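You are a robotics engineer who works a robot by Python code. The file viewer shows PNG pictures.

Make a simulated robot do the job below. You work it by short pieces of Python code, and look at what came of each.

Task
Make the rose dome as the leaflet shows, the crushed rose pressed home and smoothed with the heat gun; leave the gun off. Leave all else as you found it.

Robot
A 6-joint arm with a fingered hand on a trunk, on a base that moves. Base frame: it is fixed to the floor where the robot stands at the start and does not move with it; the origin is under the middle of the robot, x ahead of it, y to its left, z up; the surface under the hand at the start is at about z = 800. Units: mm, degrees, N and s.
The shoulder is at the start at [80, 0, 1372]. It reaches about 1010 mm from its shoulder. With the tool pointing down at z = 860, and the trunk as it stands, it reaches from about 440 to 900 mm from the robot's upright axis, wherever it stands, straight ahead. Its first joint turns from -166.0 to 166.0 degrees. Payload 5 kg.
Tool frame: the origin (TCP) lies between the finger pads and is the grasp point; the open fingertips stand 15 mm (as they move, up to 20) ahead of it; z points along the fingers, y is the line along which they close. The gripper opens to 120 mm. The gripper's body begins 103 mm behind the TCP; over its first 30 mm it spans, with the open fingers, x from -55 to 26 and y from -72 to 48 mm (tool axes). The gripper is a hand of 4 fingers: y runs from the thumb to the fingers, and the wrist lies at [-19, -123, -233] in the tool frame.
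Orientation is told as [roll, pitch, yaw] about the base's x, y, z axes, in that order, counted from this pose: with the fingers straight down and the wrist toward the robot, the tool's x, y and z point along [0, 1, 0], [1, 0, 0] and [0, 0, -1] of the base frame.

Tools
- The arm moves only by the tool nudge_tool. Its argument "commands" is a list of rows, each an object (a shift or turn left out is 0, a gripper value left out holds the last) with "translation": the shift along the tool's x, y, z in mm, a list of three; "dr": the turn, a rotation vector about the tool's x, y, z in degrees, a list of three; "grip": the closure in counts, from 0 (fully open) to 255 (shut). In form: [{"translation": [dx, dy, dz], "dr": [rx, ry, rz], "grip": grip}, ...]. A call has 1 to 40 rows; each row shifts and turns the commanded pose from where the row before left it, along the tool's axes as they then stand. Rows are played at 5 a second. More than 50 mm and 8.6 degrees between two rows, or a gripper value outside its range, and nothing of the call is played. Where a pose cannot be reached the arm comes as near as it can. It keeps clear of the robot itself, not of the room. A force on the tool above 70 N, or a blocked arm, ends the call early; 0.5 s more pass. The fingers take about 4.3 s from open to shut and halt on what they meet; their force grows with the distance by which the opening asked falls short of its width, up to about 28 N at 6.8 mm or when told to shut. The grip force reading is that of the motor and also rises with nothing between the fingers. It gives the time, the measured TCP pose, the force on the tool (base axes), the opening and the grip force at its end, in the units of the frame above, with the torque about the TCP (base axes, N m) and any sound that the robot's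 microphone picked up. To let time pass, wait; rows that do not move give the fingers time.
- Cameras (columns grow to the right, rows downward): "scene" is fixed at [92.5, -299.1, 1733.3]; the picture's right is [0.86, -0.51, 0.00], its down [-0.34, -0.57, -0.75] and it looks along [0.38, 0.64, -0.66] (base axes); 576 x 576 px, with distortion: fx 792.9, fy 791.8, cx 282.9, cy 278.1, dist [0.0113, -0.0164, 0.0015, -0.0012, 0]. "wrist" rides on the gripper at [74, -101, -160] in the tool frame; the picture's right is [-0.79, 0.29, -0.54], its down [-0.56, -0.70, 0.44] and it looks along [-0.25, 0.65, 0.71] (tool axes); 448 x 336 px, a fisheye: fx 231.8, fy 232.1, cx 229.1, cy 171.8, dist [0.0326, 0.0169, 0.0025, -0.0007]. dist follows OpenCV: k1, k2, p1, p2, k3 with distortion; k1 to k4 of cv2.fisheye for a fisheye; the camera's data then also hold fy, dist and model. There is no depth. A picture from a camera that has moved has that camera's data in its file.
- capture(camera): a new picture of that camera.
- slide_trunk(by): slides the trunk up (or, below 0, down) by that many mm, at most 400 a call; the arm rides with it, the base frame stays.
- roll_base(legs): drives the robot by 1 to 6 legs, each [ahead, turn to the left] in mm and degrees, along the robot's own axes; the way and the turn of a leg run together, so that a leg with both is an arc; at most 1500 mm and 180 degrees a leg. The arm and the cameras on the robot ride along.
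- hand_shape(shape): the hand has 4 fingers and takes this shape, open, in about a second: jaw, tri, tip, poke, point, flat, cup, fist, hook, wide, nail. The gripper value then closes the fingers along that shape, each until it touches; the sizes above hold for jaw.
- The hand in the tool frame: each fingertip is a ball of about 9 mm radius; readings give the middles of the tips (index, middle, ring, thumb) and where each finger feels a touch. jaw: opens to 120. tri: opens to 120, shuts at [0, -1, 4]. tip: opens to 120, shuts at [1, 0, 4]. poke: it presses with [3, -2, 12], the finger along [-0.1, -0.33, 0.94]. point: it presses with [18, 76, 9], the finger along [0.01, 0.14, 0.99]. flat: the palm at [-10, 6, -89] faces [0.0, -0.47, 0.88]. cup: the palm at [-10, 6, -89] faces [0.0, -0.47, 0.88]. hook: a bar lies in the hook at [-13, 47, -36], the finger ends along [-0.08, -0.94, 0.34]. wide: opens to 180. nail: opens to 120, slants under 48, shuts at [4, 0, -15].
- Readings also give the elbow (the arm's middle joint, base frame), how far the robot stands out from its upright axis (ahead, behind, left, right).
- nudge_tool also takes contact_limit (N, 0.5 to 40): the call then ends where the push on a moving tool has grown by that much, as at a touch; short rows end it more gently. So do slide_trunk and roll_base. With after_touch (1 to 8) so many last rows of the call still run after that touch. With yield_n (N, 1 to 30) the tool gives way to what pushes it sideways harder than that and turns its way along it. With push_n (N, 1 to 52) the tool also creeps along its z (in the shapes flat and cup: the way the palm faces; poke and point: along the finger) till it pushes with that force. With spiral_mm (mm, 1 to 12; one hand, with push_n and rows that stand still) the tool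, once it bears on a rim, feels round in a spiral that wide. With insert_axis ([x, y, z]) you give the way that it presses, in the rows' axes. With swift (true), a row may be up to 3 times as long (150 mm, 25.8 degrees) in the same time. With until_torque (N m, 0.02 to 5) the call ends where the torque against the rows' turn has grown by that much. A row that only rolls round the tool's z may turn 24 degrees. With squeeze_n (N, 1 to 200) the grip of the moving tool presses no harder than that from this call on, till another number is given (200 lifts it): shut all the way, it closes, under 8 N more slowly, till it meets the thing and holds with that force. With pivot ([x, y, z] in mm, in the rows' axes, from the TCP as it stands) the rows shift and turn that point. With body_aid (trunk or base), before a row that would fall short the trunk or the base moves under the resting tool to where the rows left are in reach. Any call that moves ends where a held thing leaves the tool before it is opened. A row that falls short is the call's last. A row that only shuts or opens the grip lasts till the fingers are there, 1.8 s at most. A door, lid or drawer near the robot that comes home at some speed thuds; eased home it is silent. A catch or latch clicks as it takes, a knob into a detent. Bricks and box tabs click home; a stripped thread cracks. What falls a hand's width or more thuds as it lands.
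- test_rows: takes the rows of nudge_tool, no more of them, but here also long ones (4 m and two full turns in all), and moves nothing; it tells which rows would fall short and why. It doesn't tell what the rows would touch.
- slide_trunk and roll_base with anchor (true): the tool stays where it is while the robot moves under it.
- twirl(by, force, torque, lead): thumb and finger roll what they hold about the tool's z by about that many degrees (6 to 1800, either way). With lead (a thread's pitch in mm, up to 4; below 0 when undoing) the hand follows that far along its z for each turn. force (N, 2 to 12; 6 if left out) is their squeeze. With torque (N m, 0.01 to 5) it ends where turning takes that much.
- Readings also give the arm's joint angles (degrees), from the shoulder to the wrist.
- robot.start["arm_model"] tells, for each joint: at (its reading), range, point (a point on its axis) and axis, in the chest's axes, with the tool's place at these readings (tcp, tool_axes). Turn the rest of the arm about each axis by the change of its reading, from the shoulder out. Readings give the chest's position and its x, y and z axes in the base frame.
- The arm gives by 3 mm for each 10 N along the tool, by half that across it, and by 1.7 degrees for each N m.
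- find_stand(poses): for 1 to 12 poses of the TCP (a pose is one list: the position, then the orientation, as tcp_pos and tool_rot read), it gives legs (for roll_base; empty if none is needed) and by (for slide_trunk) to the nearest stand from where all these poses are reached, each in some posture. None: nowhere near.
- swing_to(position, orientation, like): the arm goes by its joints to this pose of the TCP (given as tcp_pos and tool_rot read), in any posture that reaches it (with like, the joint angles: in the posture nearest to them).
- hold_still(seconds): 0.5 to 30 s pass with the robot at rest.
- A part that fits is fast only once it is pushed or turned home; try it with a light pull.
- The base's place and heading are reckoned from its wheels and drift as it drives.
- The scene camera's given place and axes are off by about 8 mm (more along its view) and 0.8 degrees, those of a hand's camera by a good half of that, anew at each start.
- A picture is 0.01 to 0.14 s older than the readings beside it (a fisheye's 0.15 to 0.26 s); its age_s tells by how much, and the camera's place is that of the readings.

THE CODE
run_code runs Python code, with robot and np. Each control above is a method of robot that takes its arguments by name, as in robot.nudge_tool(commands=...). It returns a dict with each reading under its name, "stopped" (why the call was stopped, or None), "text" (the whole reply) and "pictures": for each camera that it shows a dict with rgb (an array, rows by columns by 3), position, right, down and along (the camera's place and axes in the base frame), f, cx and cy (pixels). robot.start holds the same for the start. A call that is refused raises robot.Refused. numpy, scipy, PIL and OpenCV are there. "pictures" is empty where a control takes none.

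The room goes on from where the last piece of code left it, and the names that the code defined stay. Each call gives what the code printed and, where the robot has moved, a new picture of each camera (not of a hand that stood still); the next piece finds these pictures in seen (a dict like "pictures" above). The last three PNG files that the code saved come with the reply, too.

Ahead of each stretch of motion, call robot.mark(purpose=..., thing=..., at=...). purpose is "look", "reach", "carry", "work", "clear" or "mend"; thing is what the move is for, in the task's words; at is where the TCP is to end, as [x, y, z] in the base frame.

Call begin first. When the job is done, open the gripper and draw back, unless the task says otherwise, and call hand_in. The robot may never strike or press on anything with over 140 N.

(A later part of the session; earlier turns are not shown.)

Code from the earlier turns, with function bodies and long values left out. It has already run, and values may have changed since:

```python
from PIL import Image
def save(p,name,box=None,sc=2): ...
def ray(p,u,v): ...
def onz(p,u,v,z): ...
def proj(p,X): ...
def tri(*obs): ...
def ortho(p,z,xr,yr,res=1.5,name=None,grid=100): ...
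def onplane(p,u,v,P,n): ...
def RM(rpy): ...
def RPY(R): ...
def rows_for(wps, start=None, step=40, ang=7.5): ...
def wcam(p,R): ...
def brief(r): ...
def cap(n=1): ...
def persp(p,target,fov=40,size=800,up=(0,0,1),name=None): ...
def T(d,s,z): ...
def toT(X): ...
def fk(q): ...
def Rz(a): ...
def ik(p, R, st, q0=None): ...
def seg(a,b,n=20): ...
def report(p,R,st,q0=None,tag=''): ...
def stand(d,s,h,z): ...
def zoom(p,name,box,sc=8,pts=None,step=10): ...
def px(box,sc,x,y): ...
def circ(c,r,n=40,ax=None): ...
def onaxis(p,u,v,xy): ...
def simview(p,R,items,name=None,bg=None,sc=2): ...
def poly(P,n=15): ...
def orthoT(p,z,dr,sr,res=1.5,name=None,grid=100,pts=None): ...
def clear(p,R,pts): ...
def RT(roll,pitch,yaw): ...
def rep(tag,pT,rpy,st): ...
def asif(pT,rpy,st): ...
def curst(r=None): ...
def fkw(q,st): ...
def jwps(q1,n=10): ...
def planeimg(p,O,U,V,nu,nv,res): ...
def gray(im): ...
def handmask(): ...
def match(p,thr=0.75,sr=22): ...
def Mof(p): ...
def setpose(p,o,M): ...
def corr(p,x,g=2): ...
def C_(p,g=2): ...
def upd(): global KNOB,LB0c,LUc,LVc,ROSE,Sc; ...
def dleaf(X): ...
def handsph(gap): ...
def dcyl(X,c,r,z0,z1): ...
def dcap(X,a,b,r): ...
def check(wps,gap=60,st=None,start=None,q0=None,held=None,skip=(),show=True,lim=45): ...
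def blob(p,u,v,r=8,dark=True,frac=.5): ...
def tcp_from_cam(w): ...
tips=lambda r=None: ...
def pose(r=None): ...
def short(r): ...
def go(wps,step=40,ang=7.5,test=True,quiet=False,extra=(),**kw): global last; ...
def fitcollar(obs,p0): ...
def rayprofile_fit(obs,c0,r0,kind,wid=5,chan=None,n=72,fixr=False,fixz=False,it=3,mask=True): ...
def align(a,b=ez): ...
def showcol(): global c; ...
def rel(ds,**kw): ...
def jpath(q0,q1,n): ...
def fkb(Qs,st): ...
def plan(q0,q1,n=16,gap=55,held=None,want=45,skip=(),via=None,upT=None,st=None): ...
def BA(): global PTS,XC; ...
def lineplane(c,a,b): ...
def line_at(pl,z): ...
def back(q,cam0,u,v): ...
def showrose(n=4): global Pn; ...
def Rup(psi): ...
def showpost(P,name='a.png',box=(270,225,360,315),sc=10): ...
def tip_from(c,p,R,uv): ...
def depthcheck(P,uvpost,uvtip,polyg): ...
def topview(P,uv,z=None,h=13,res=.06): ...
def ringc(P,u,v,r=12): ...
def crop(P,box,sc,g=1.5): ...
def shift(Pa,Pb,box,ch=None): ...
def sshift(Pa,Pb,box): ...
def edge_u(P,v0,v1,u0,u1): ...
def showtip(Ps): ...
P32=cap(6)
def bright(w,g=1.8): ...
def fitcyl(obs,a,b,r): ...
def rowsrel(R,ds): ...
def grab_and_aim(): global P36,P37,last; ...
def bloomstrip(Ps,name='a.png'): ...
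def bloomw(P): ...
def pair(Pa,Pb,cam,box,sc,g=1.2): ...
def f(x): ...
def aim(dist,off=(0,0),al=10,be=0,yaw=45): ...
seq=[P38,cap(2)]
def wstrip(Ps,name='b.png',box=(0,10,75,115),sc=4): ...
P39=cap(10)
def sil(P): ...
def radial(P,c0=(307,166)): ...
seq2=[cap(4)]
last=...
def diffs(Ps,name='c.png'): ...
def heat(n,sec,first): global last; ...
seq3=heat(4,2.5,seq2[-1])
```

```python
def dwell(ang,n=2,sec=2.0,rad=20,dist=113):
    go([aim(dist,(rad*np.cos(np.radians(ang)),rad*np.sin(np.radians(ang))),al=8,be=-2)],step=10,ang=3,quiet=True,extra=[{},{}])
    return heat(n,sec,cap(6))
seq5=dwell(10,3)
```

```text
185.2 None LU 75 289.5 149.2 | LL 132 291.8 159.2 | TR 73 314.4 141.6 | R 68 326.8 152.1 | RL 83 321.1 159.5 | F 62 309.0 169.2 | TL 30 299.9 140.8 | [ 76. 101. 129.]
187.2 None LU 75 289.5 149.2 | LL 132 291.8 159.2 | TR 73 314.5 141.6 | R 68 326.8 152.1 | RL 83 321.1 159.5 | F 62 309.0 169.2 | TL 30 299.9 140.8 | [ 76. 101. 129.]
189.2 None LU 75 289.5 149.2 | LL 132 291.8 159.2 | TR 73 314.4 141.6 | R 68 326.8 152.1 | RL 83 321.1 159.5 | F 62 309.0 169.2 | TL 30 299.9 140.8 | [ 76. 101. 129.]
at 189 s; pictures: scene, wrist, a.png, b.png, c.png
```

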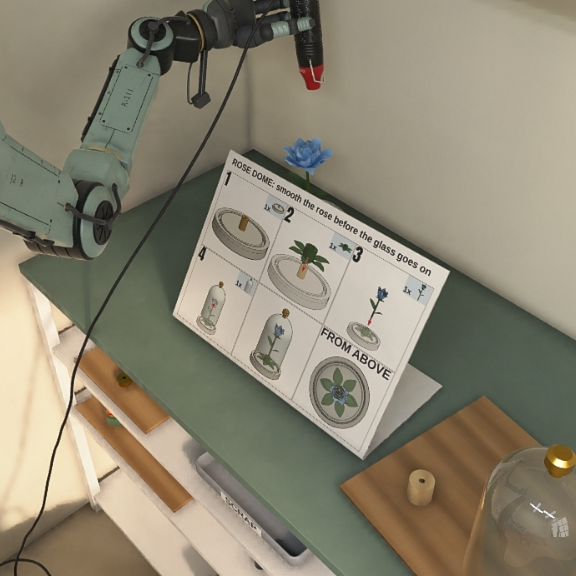

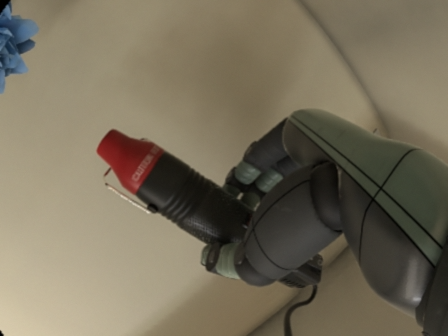

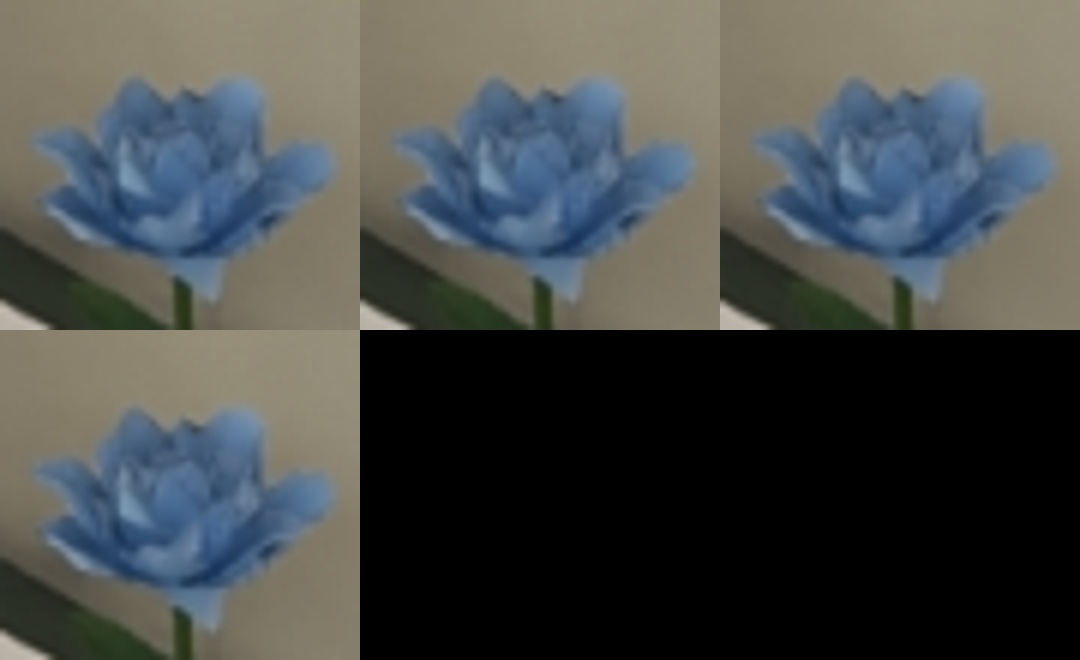

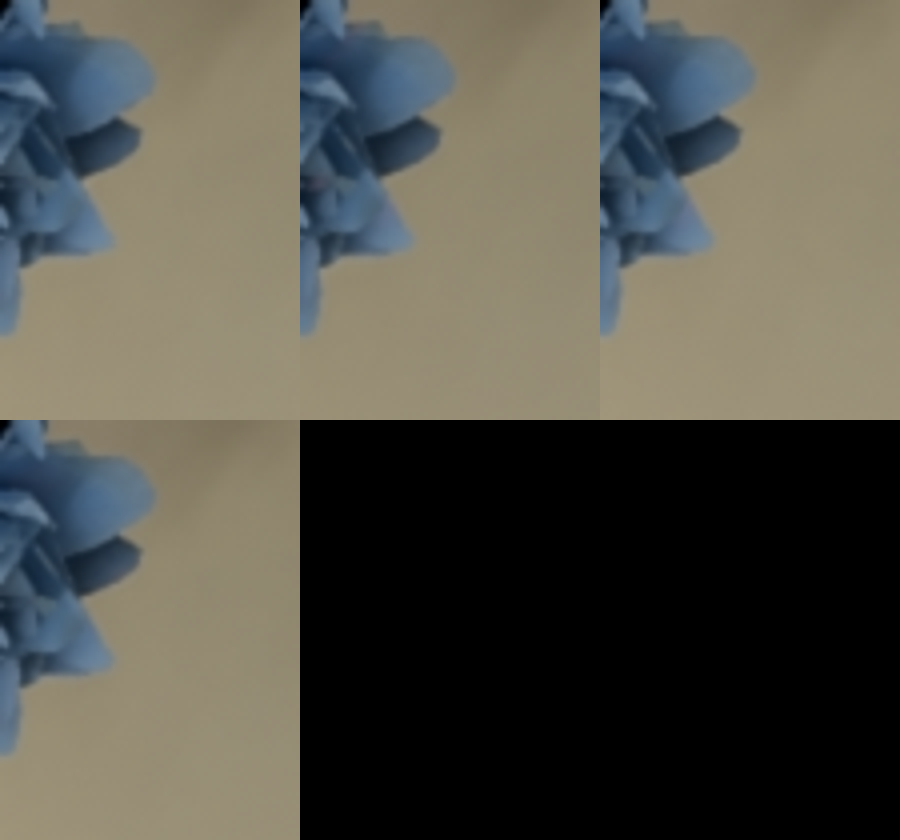

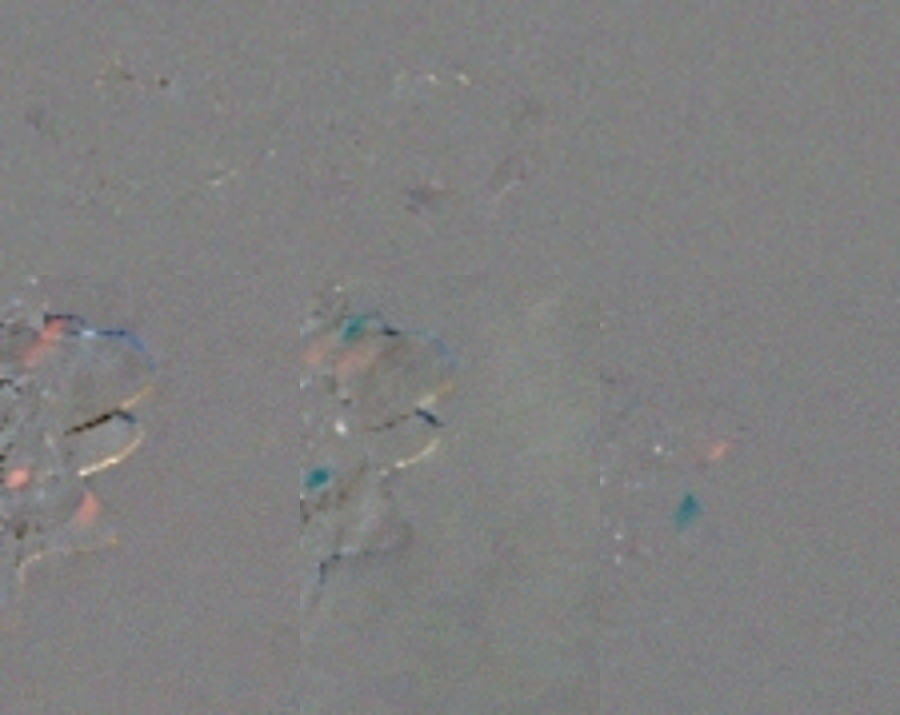

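```python
seq6=dwell(-62,2);seq7=dwell(-134,2)
diffs([seq5[-1]]+seq6,'b.png');diffs([seq6[-1]]+seq7,'c.png');bloomstrip([seq5[-1],seq6[-1],seq7[-1]])
```

```text
192.3 None LU 75 289.5 149.2 | LL 132 291.8 159.2 | TR 73 314.4 141.6 | R 62 326.7 152.3 | RL 83 321.1 159.6 | F 62 309.0 169.2 | TL 30 299.9 140.8 | [ 77. 101. 130.]
194.3 None LU 76 289.5 149.2 | LL 132 291.8 159.2 | TR 73 314.4 141.6 | R 62 326.7 152.3 | RL 82 321.1 159.6 | F 62 309.0 169.2 | TL 30 299.9 140.8 | [ 77. 101. 129.]
197.4 None LU 76 289.5 149.2 | LL 132 291.9 159.2 | TR 73 314.4 141.6 | R 68 326.8 152.1 | RL 83 321.1 159.6 | F 62 309.0 169.2 | TL 30 299.9 140.8 | [ 77. 102. 130.]
199.4 None LU 76 289.5 149.2 | LL 132 291.8 159.2 | TR 73 314.4 141.6 | R 68 326.8 152.1 | RL 83 321.1 159.5 | F 62 309.0 169.2 | TL 30 299.9 140.8 | [ 77. 102. 130.]
at 199 s; pictures: scene, wrist, b.png, c.png, a.png
```

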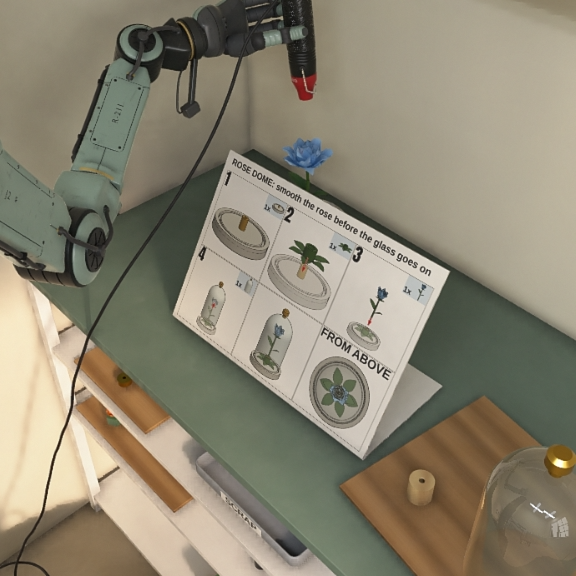

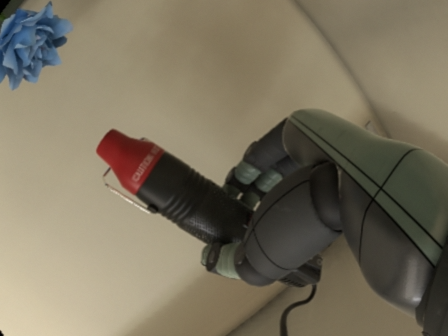

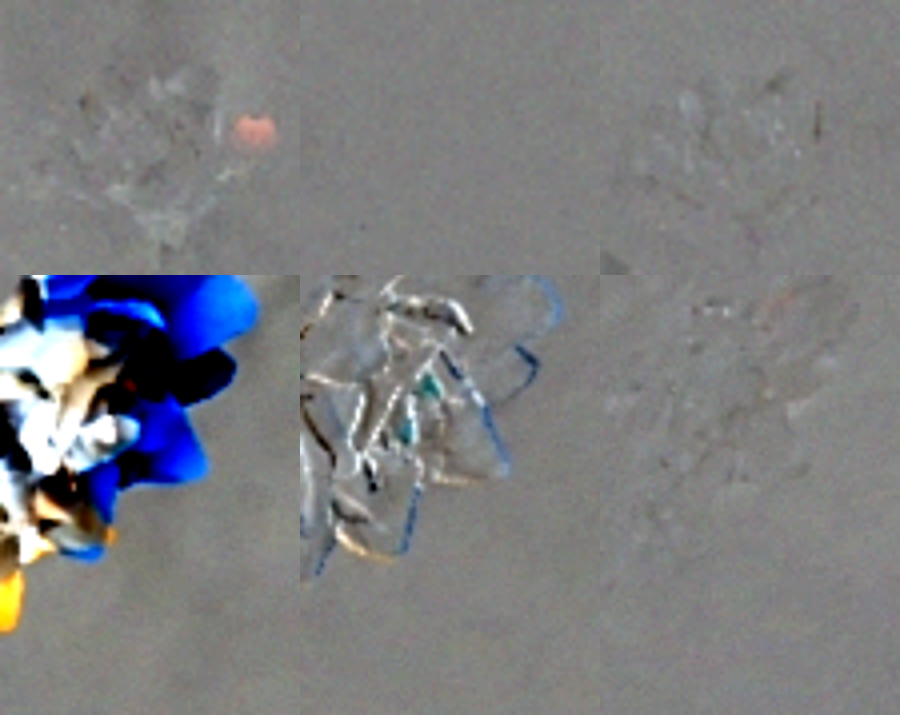

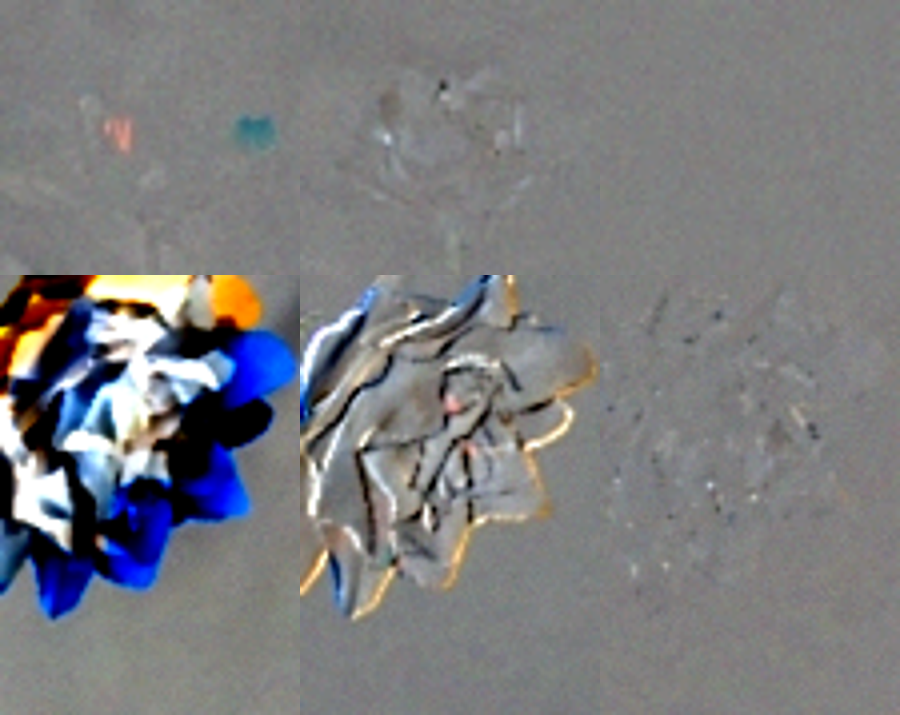

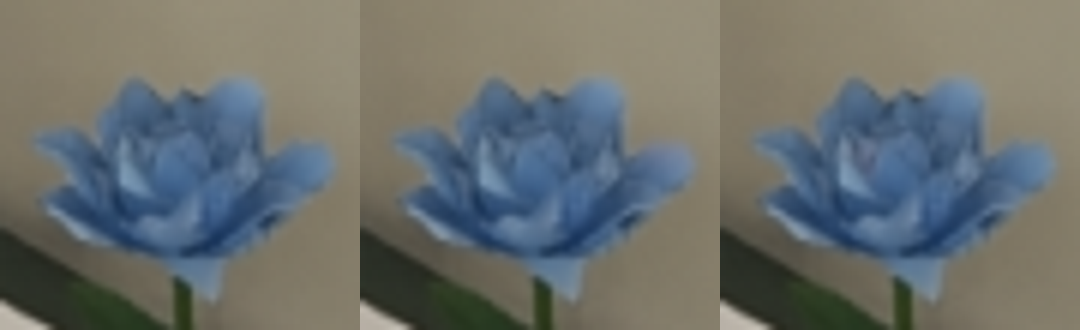

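```python
seq8=dwell(154,2);seq9=dwell(82,3)
diffs([seq7[-1]]+seq8,'b.png');diffs(seq9,'c.png');bloomstrip([P32,seq8[-1],seq9[-1]])
```

```text
202.6 None LU 73 289.4 149.4 | LL 132 291.8 159.2 | TR 73 314.5 141.6 | R 68 326.8 152.1 | RL 83 321.1 159.6 | F 62 309.0 169.2 | TL 29 300.0 140.7 | [ 77. 101. 130.]
204.6 None LU 73 289.4 149.4 | LL 133 291.8 159.2 | TR 73 314.4 141.6 | R 68 326.8 152.1 | RL 83 321.1 159.6 | F 62 309.0 169.2 | TL 29 300.0 140.8 | [ 77. 102. 130.]
207.7 None LU 76 289.4 149.4 | LL 133 291.8 159.2 | TR 72 314.5 141.6 | R 68 326.8 152.1 | RL 83 321.1 159.6 | F 63 308.9 169.2 | TL 30 299.9 140.8 | [ 77. 101. 130.]
209.7 None LU 74 289.4 149.4 | LL 133 291.8 159.2 | TR 73 314.5 141.6 | R 68 326.7 152.1 | RL 82 321.1 159.5 | F 63 308.9 169.2 | TL 30 299.9 140.8 | [ 77. 101. 130.]
211.7 None LU 76 289.2 149.5 | LL 134 291.8 159.2 | TR 73 314.5 141.6 | R 68 326.8 152.1 | RL 82 321.1 159.5 | F 63 308.9 169.2 | TL 29 300.0 140.8 | [ 76. 101. 129.]
at 212 s; pictures: scene, wrist, b.png, c.png, a.png
```

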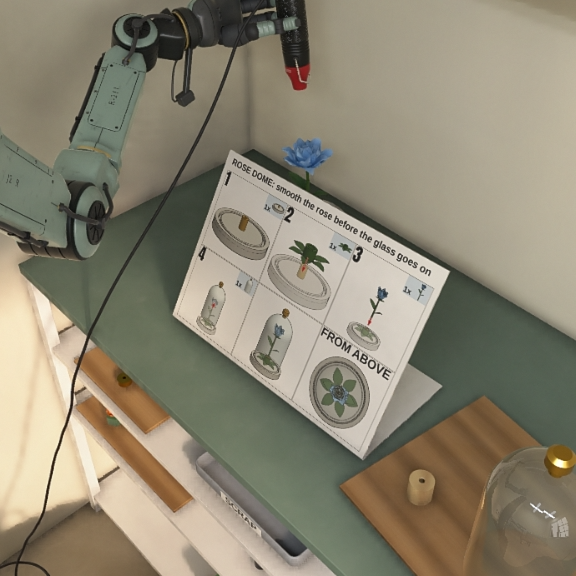

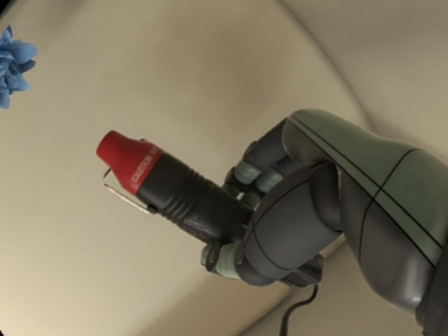

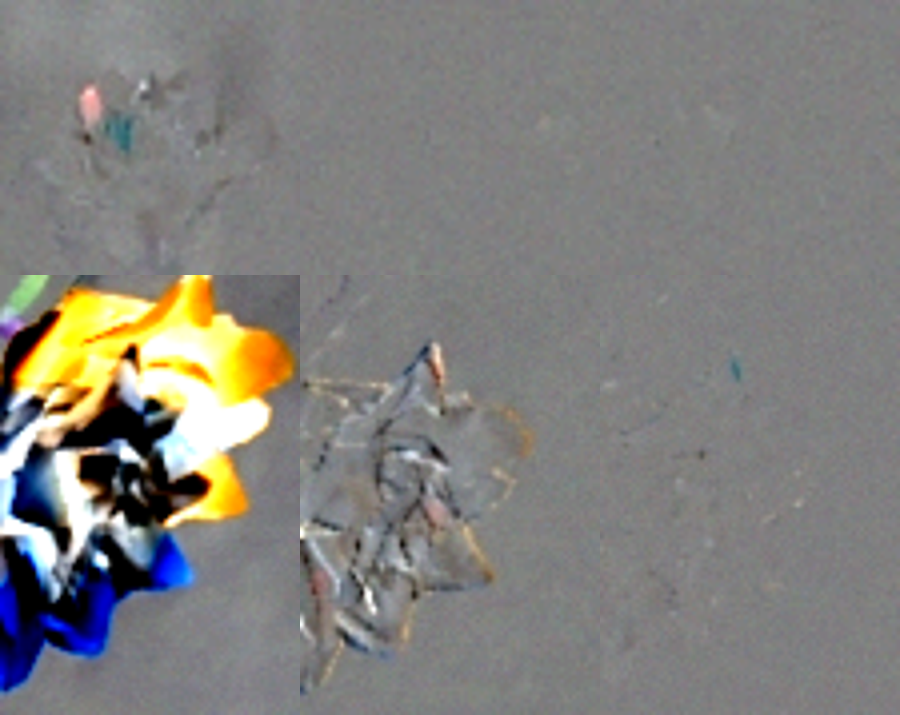

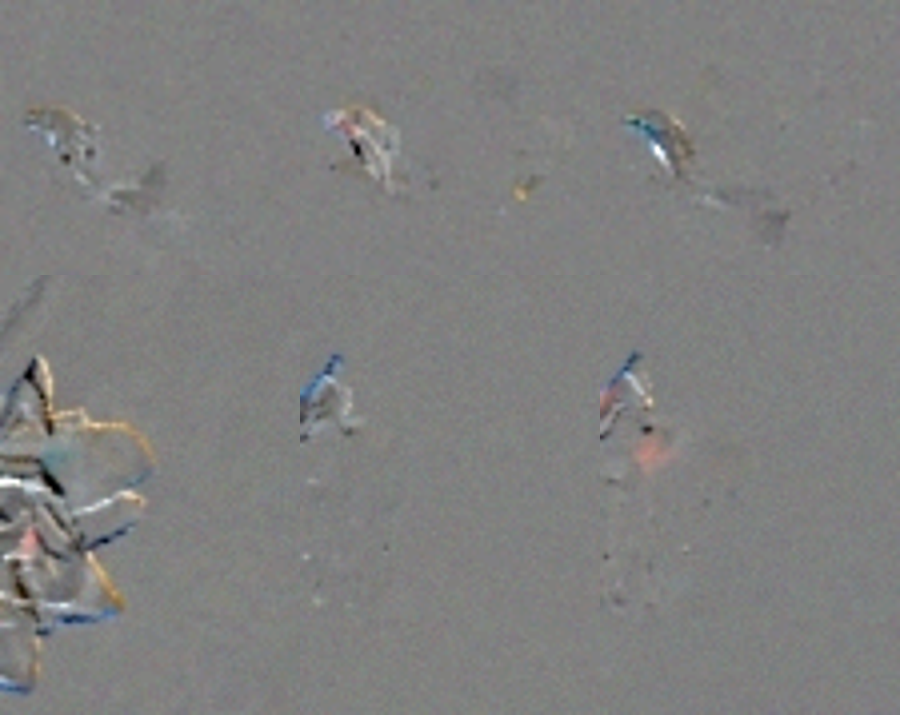

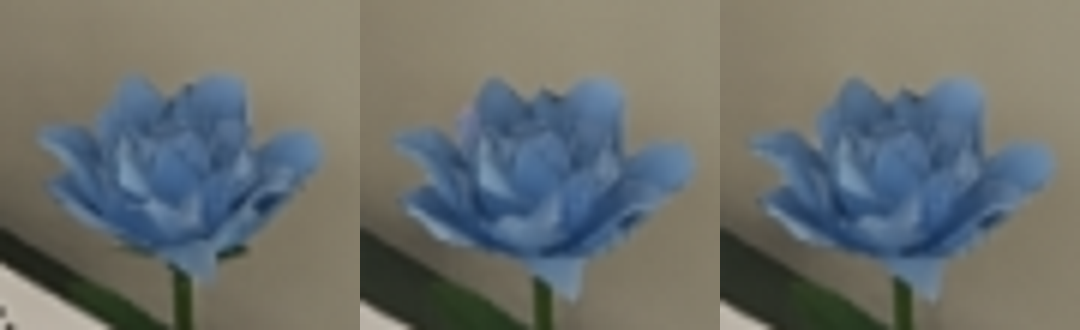

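```python
seq10=dwell(95,4,3.0,rad=26)
```

```text
215.6 None LU 75 288.9 149.7 | LL 135 291.7 159.1 | TR 72 314.4 141.6 | R 68 326.8 152.1 | RL 82 321.1 159.5 | F 63 309.0 169.2 | TL 29 299.9 140.8 | [ 77. 101. 130.]
218.6 None LU 74 288.7 149.9 | LL 136 291.7 159.1 | TR 69 314.3 141.7 | R 68 326.8 152.1 | RL 83 321.1 159.5 | F 63 308.9 169.2 | TL 29 299.9 140.8 | [ 77. 102. 130.]
221.6 None LU 73 288.7 150.0 | LL 136 291.7 159.1 | TR 69 314.3 141.7 | R 68 326.8 152.1 | RL 83 321.2 159.5 | F 62 309.0 169.2 | TL 29 299.9 140.8 | [ 77. 102. 130.]
224.6 None LU 73 288.7 150.0 | LL 137 291.7 159.1 | TR 68 314.3 141.7 | R 68 326.8 152.1 | RL 83 321.2 159.5 | F 63 308.9 169.2 | TL 29 299.9 140.8 | [ 77. 102. 130.]
at 225 s; pictures: scene, wrist, a.png, b.png, c.png
```

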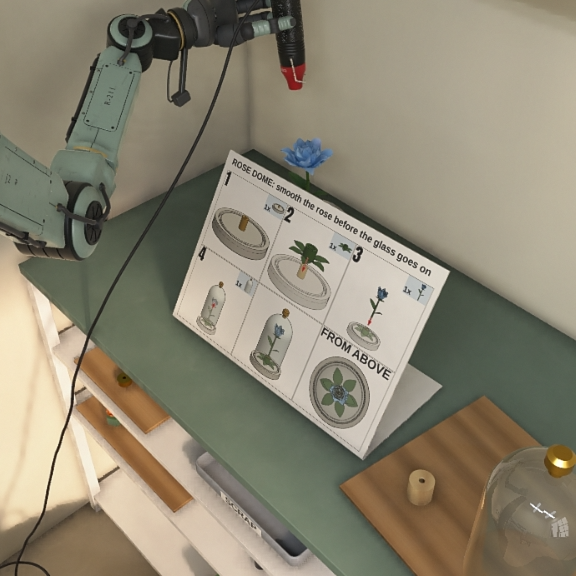

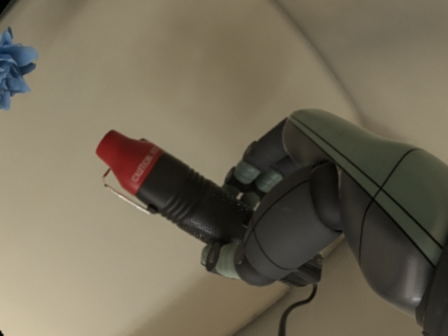

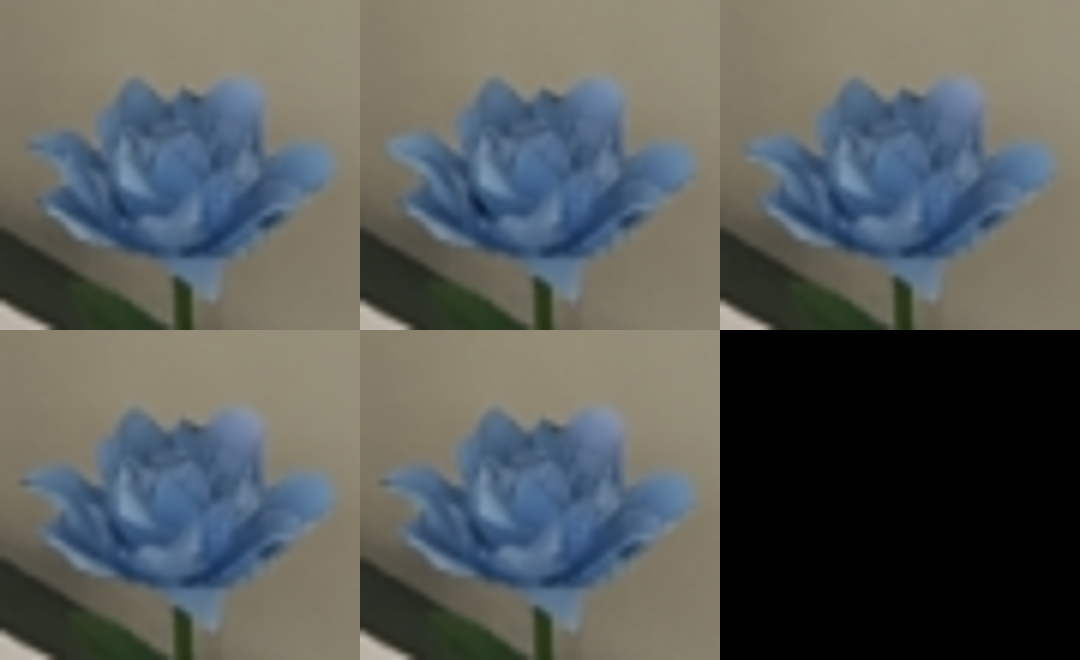

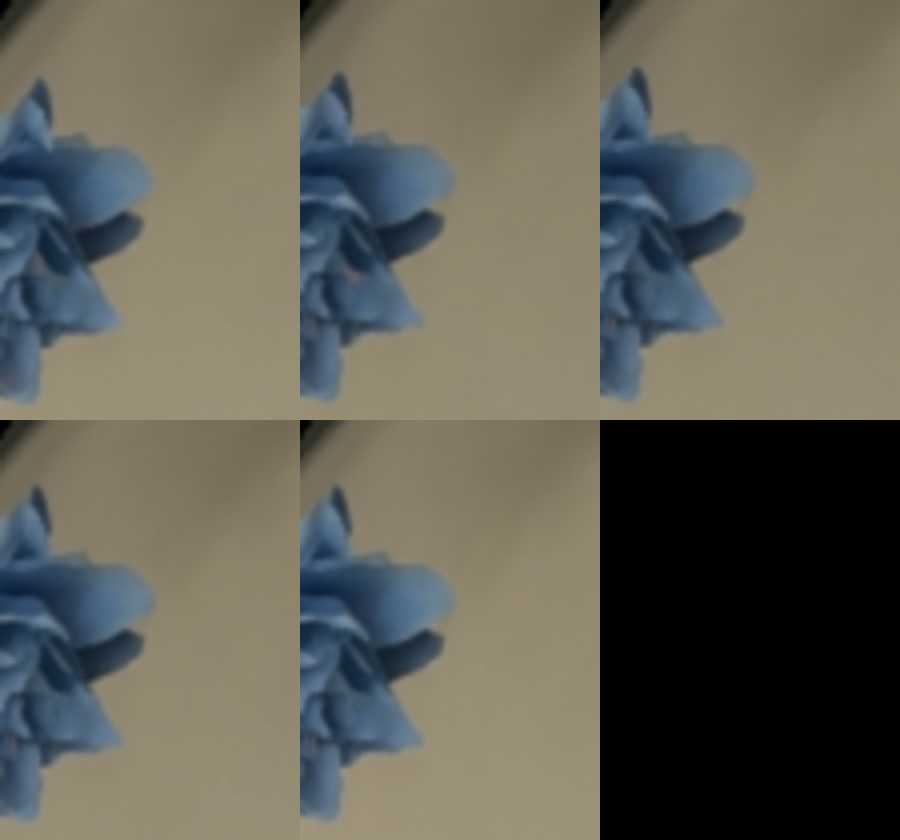

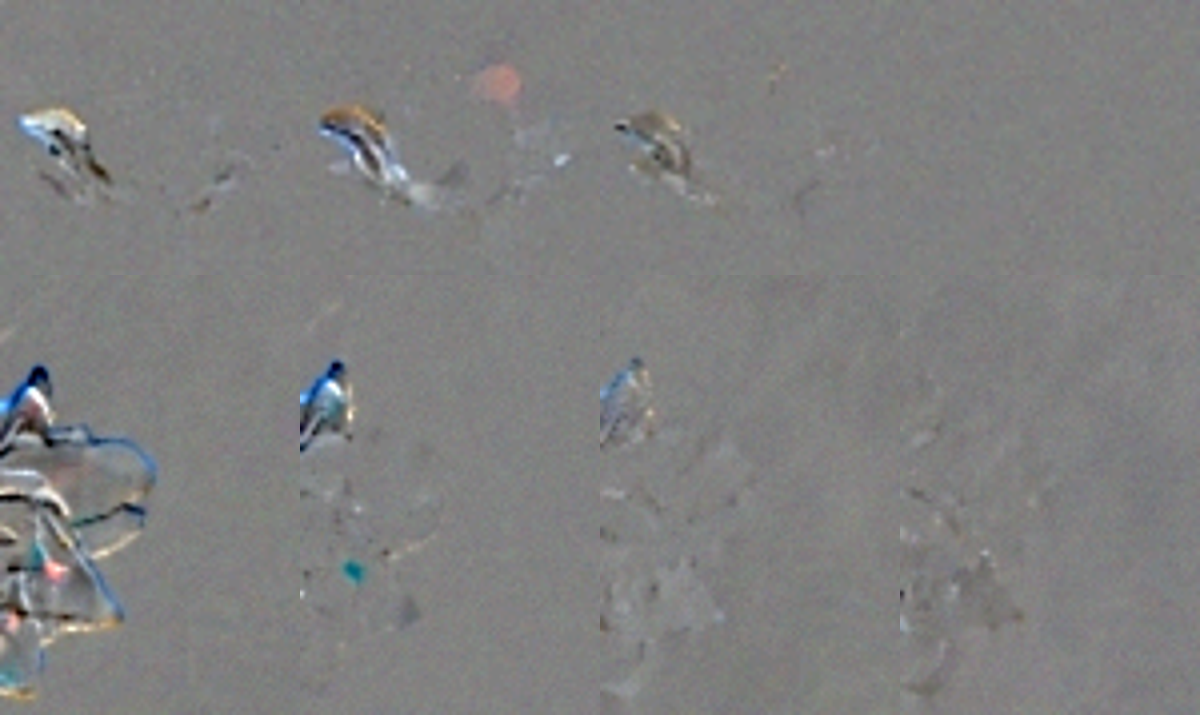

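```python
import inspect
P50=cap(8)
Image.fromarray(P50['scene']['rgb']).resize((1152,1152),Image.BICUBIC).save('a.png')
zoom(P50['scene'],'b.png',(257,105,357,225),sc=9)
Image.fromarray(P50['wrist']['rgb']).resize((1120,840),Image.BICUBIC).save('c.png')
short(last)
```

```text
time_s: 224.6 | tcp_pos: [722.3, 777.0, 1206.2] | tool_rot: [-97.9, 7.4, 57.1] | force: [0.0, 0.1, -3.6] | mean force: [-0.35, 0.1, -2.93] | wrist_torque: [0.0, -0.06, -0.02] | finger_gap: 36.6 | grip_force: 28.2 | fingertips: [[8.2, 26.6, 5.2], [-14.2, 27.5, 3.9], [-35.4, 27.8, -0.3], [1.8, -32.4, 2.8]] | touch: [[8.0, 20.4, 4.0], [-14.6, 21.4, 3.5], [-35.5, 20.8, 0.7], [1.3, -25.6, 2.2]] | joint angles: [-9.5, 32.9, 0.0, 77.8, -72.8, -48.1, -37.4]
  T [ 876.12  594.52 1207.86] [-97.94   7.33  44.3 ]
at 225 s; pictures: a.png, b.png, c.png
```

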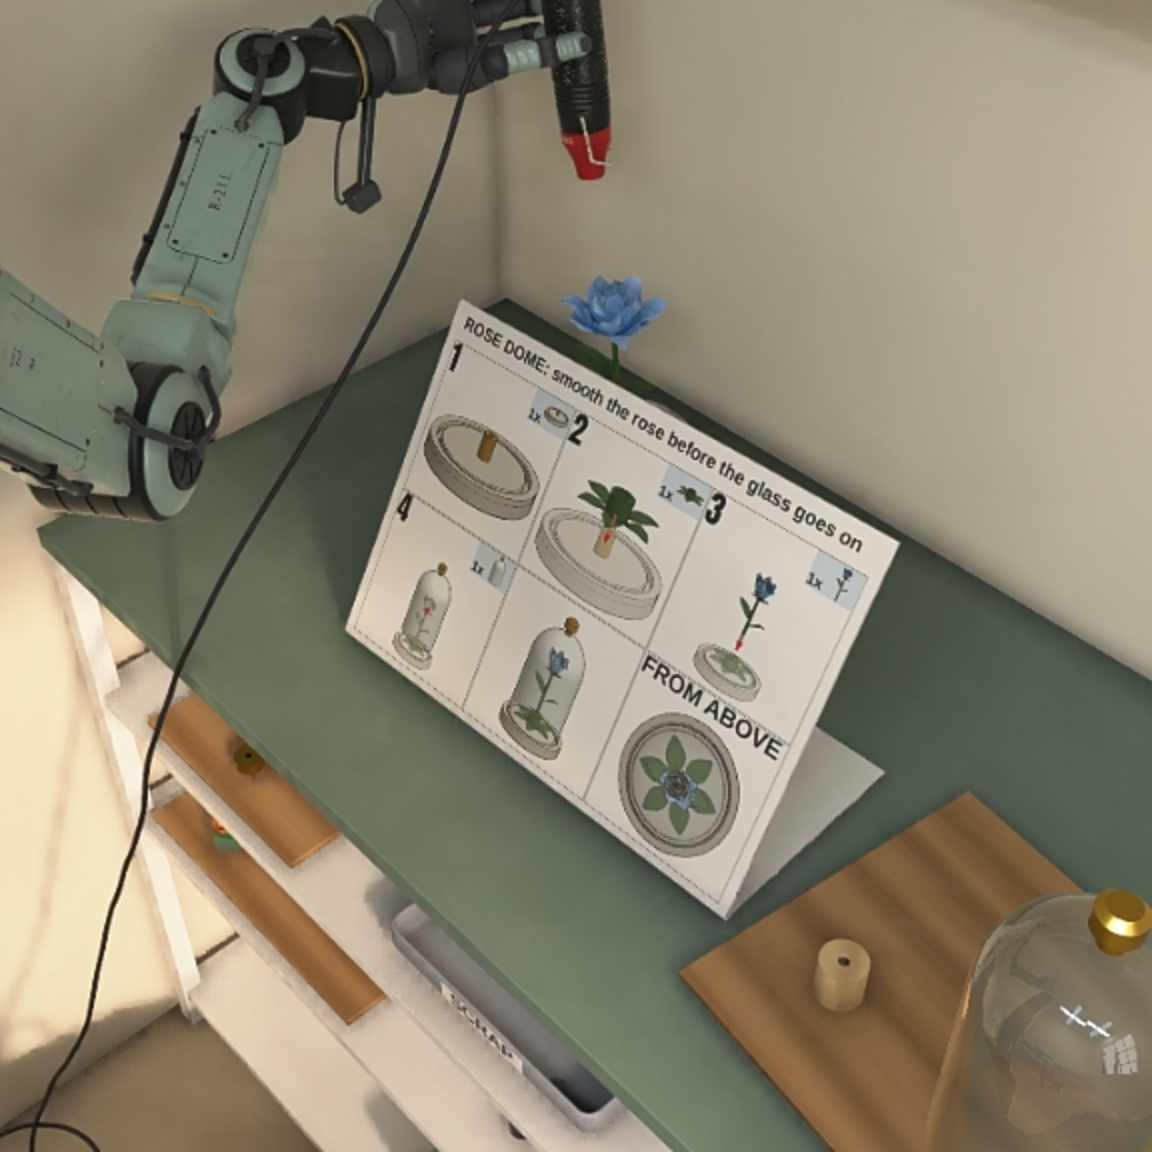

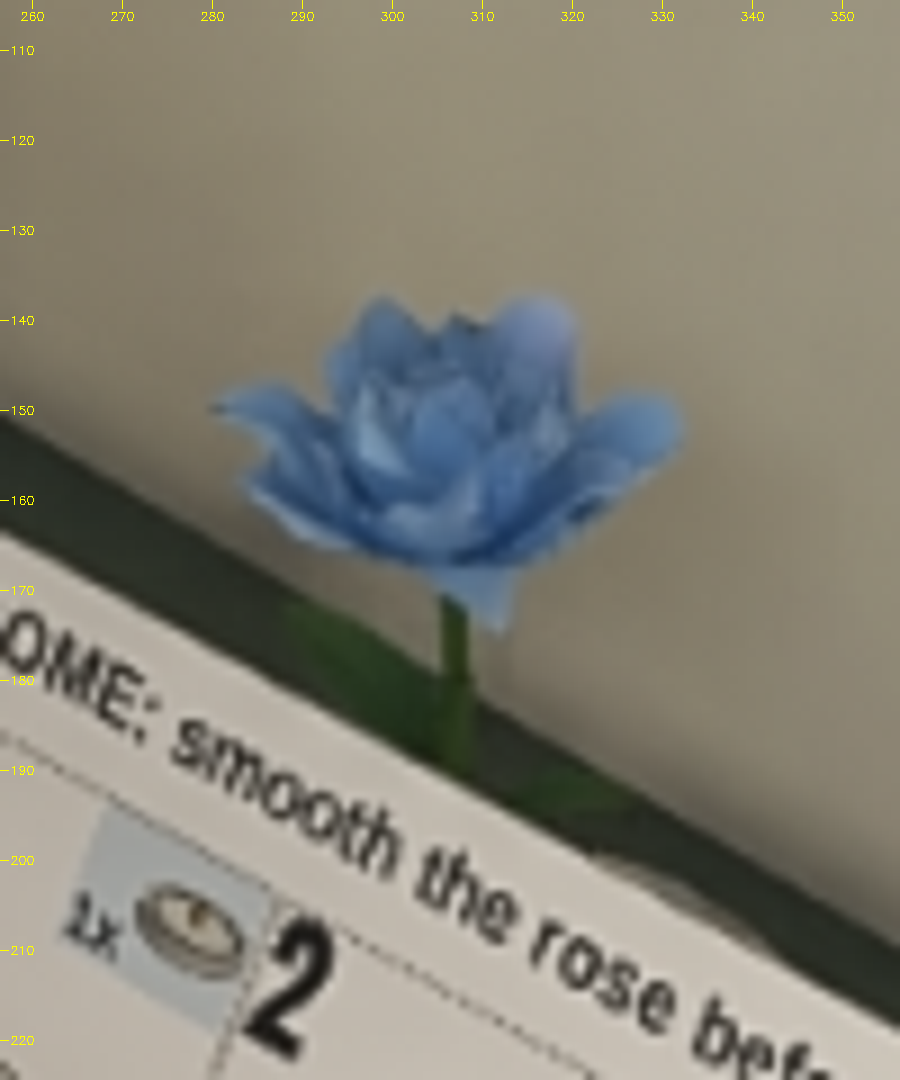

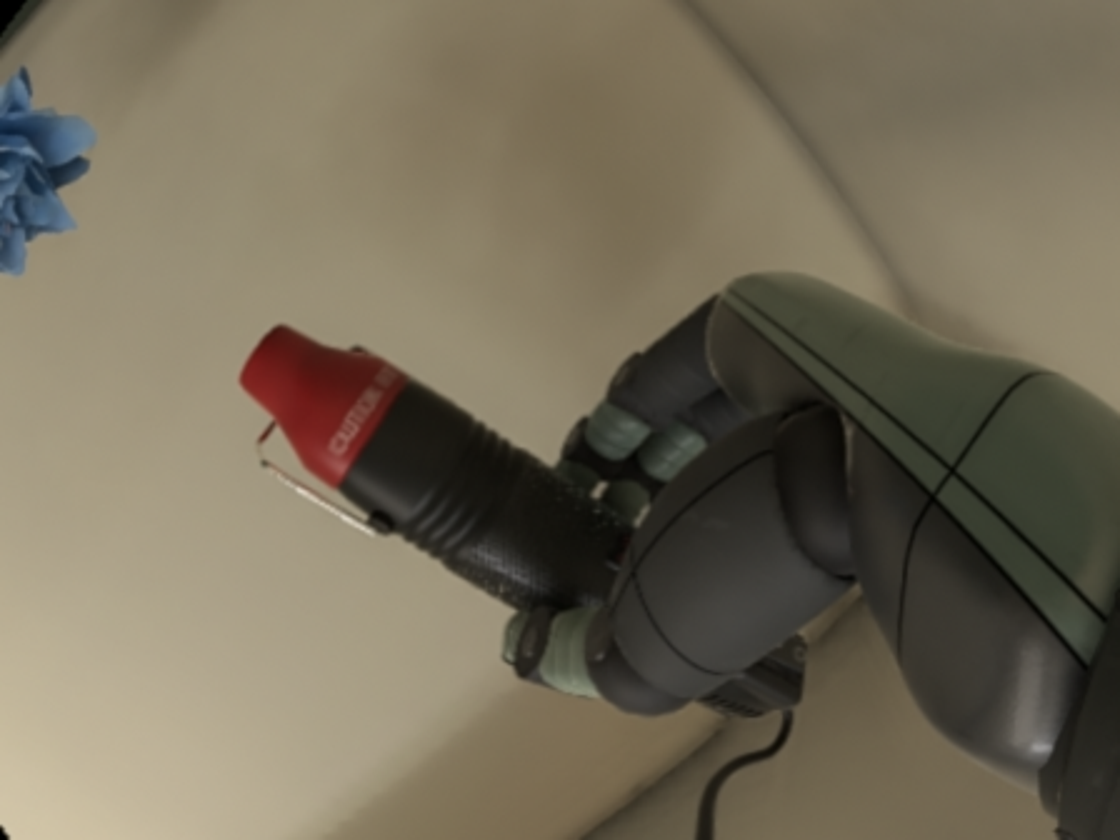

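```python
p_,R_=aim(113,(24*np.cos(np.radians(45)),24*np.sin(np.radians(45))),al=8,be=-2)
robot.mark(purpose='work',thing='crushed rose',at=p_.tolist())
S_=dwell(45,2,1.5,rad=24)
```

```text
227.2 None LU 73 288.7 150.0 | LL 136 291.7 159.1 | TR 73 314.5 141.6 | R 68 326.8 152.1 | RL 83 321.2 159.5 | F 63 308.9 169.2 | TL 29 300.0 140.8 | [ 77. 102. 130.]
228.7 None LU 72 288.7 150.0 | LL 137 291.7 159.1 | TR 73 314.5 141.6 | R 68 326.8 152.1 | RL 83 321.2 159.5 | F 63 308.9 169.2 | TL 29 300.0 140.8 | [ 77. 101. 130.]
at 229 s; pictures: scene, wrist, a.png, b.png, c.png
```

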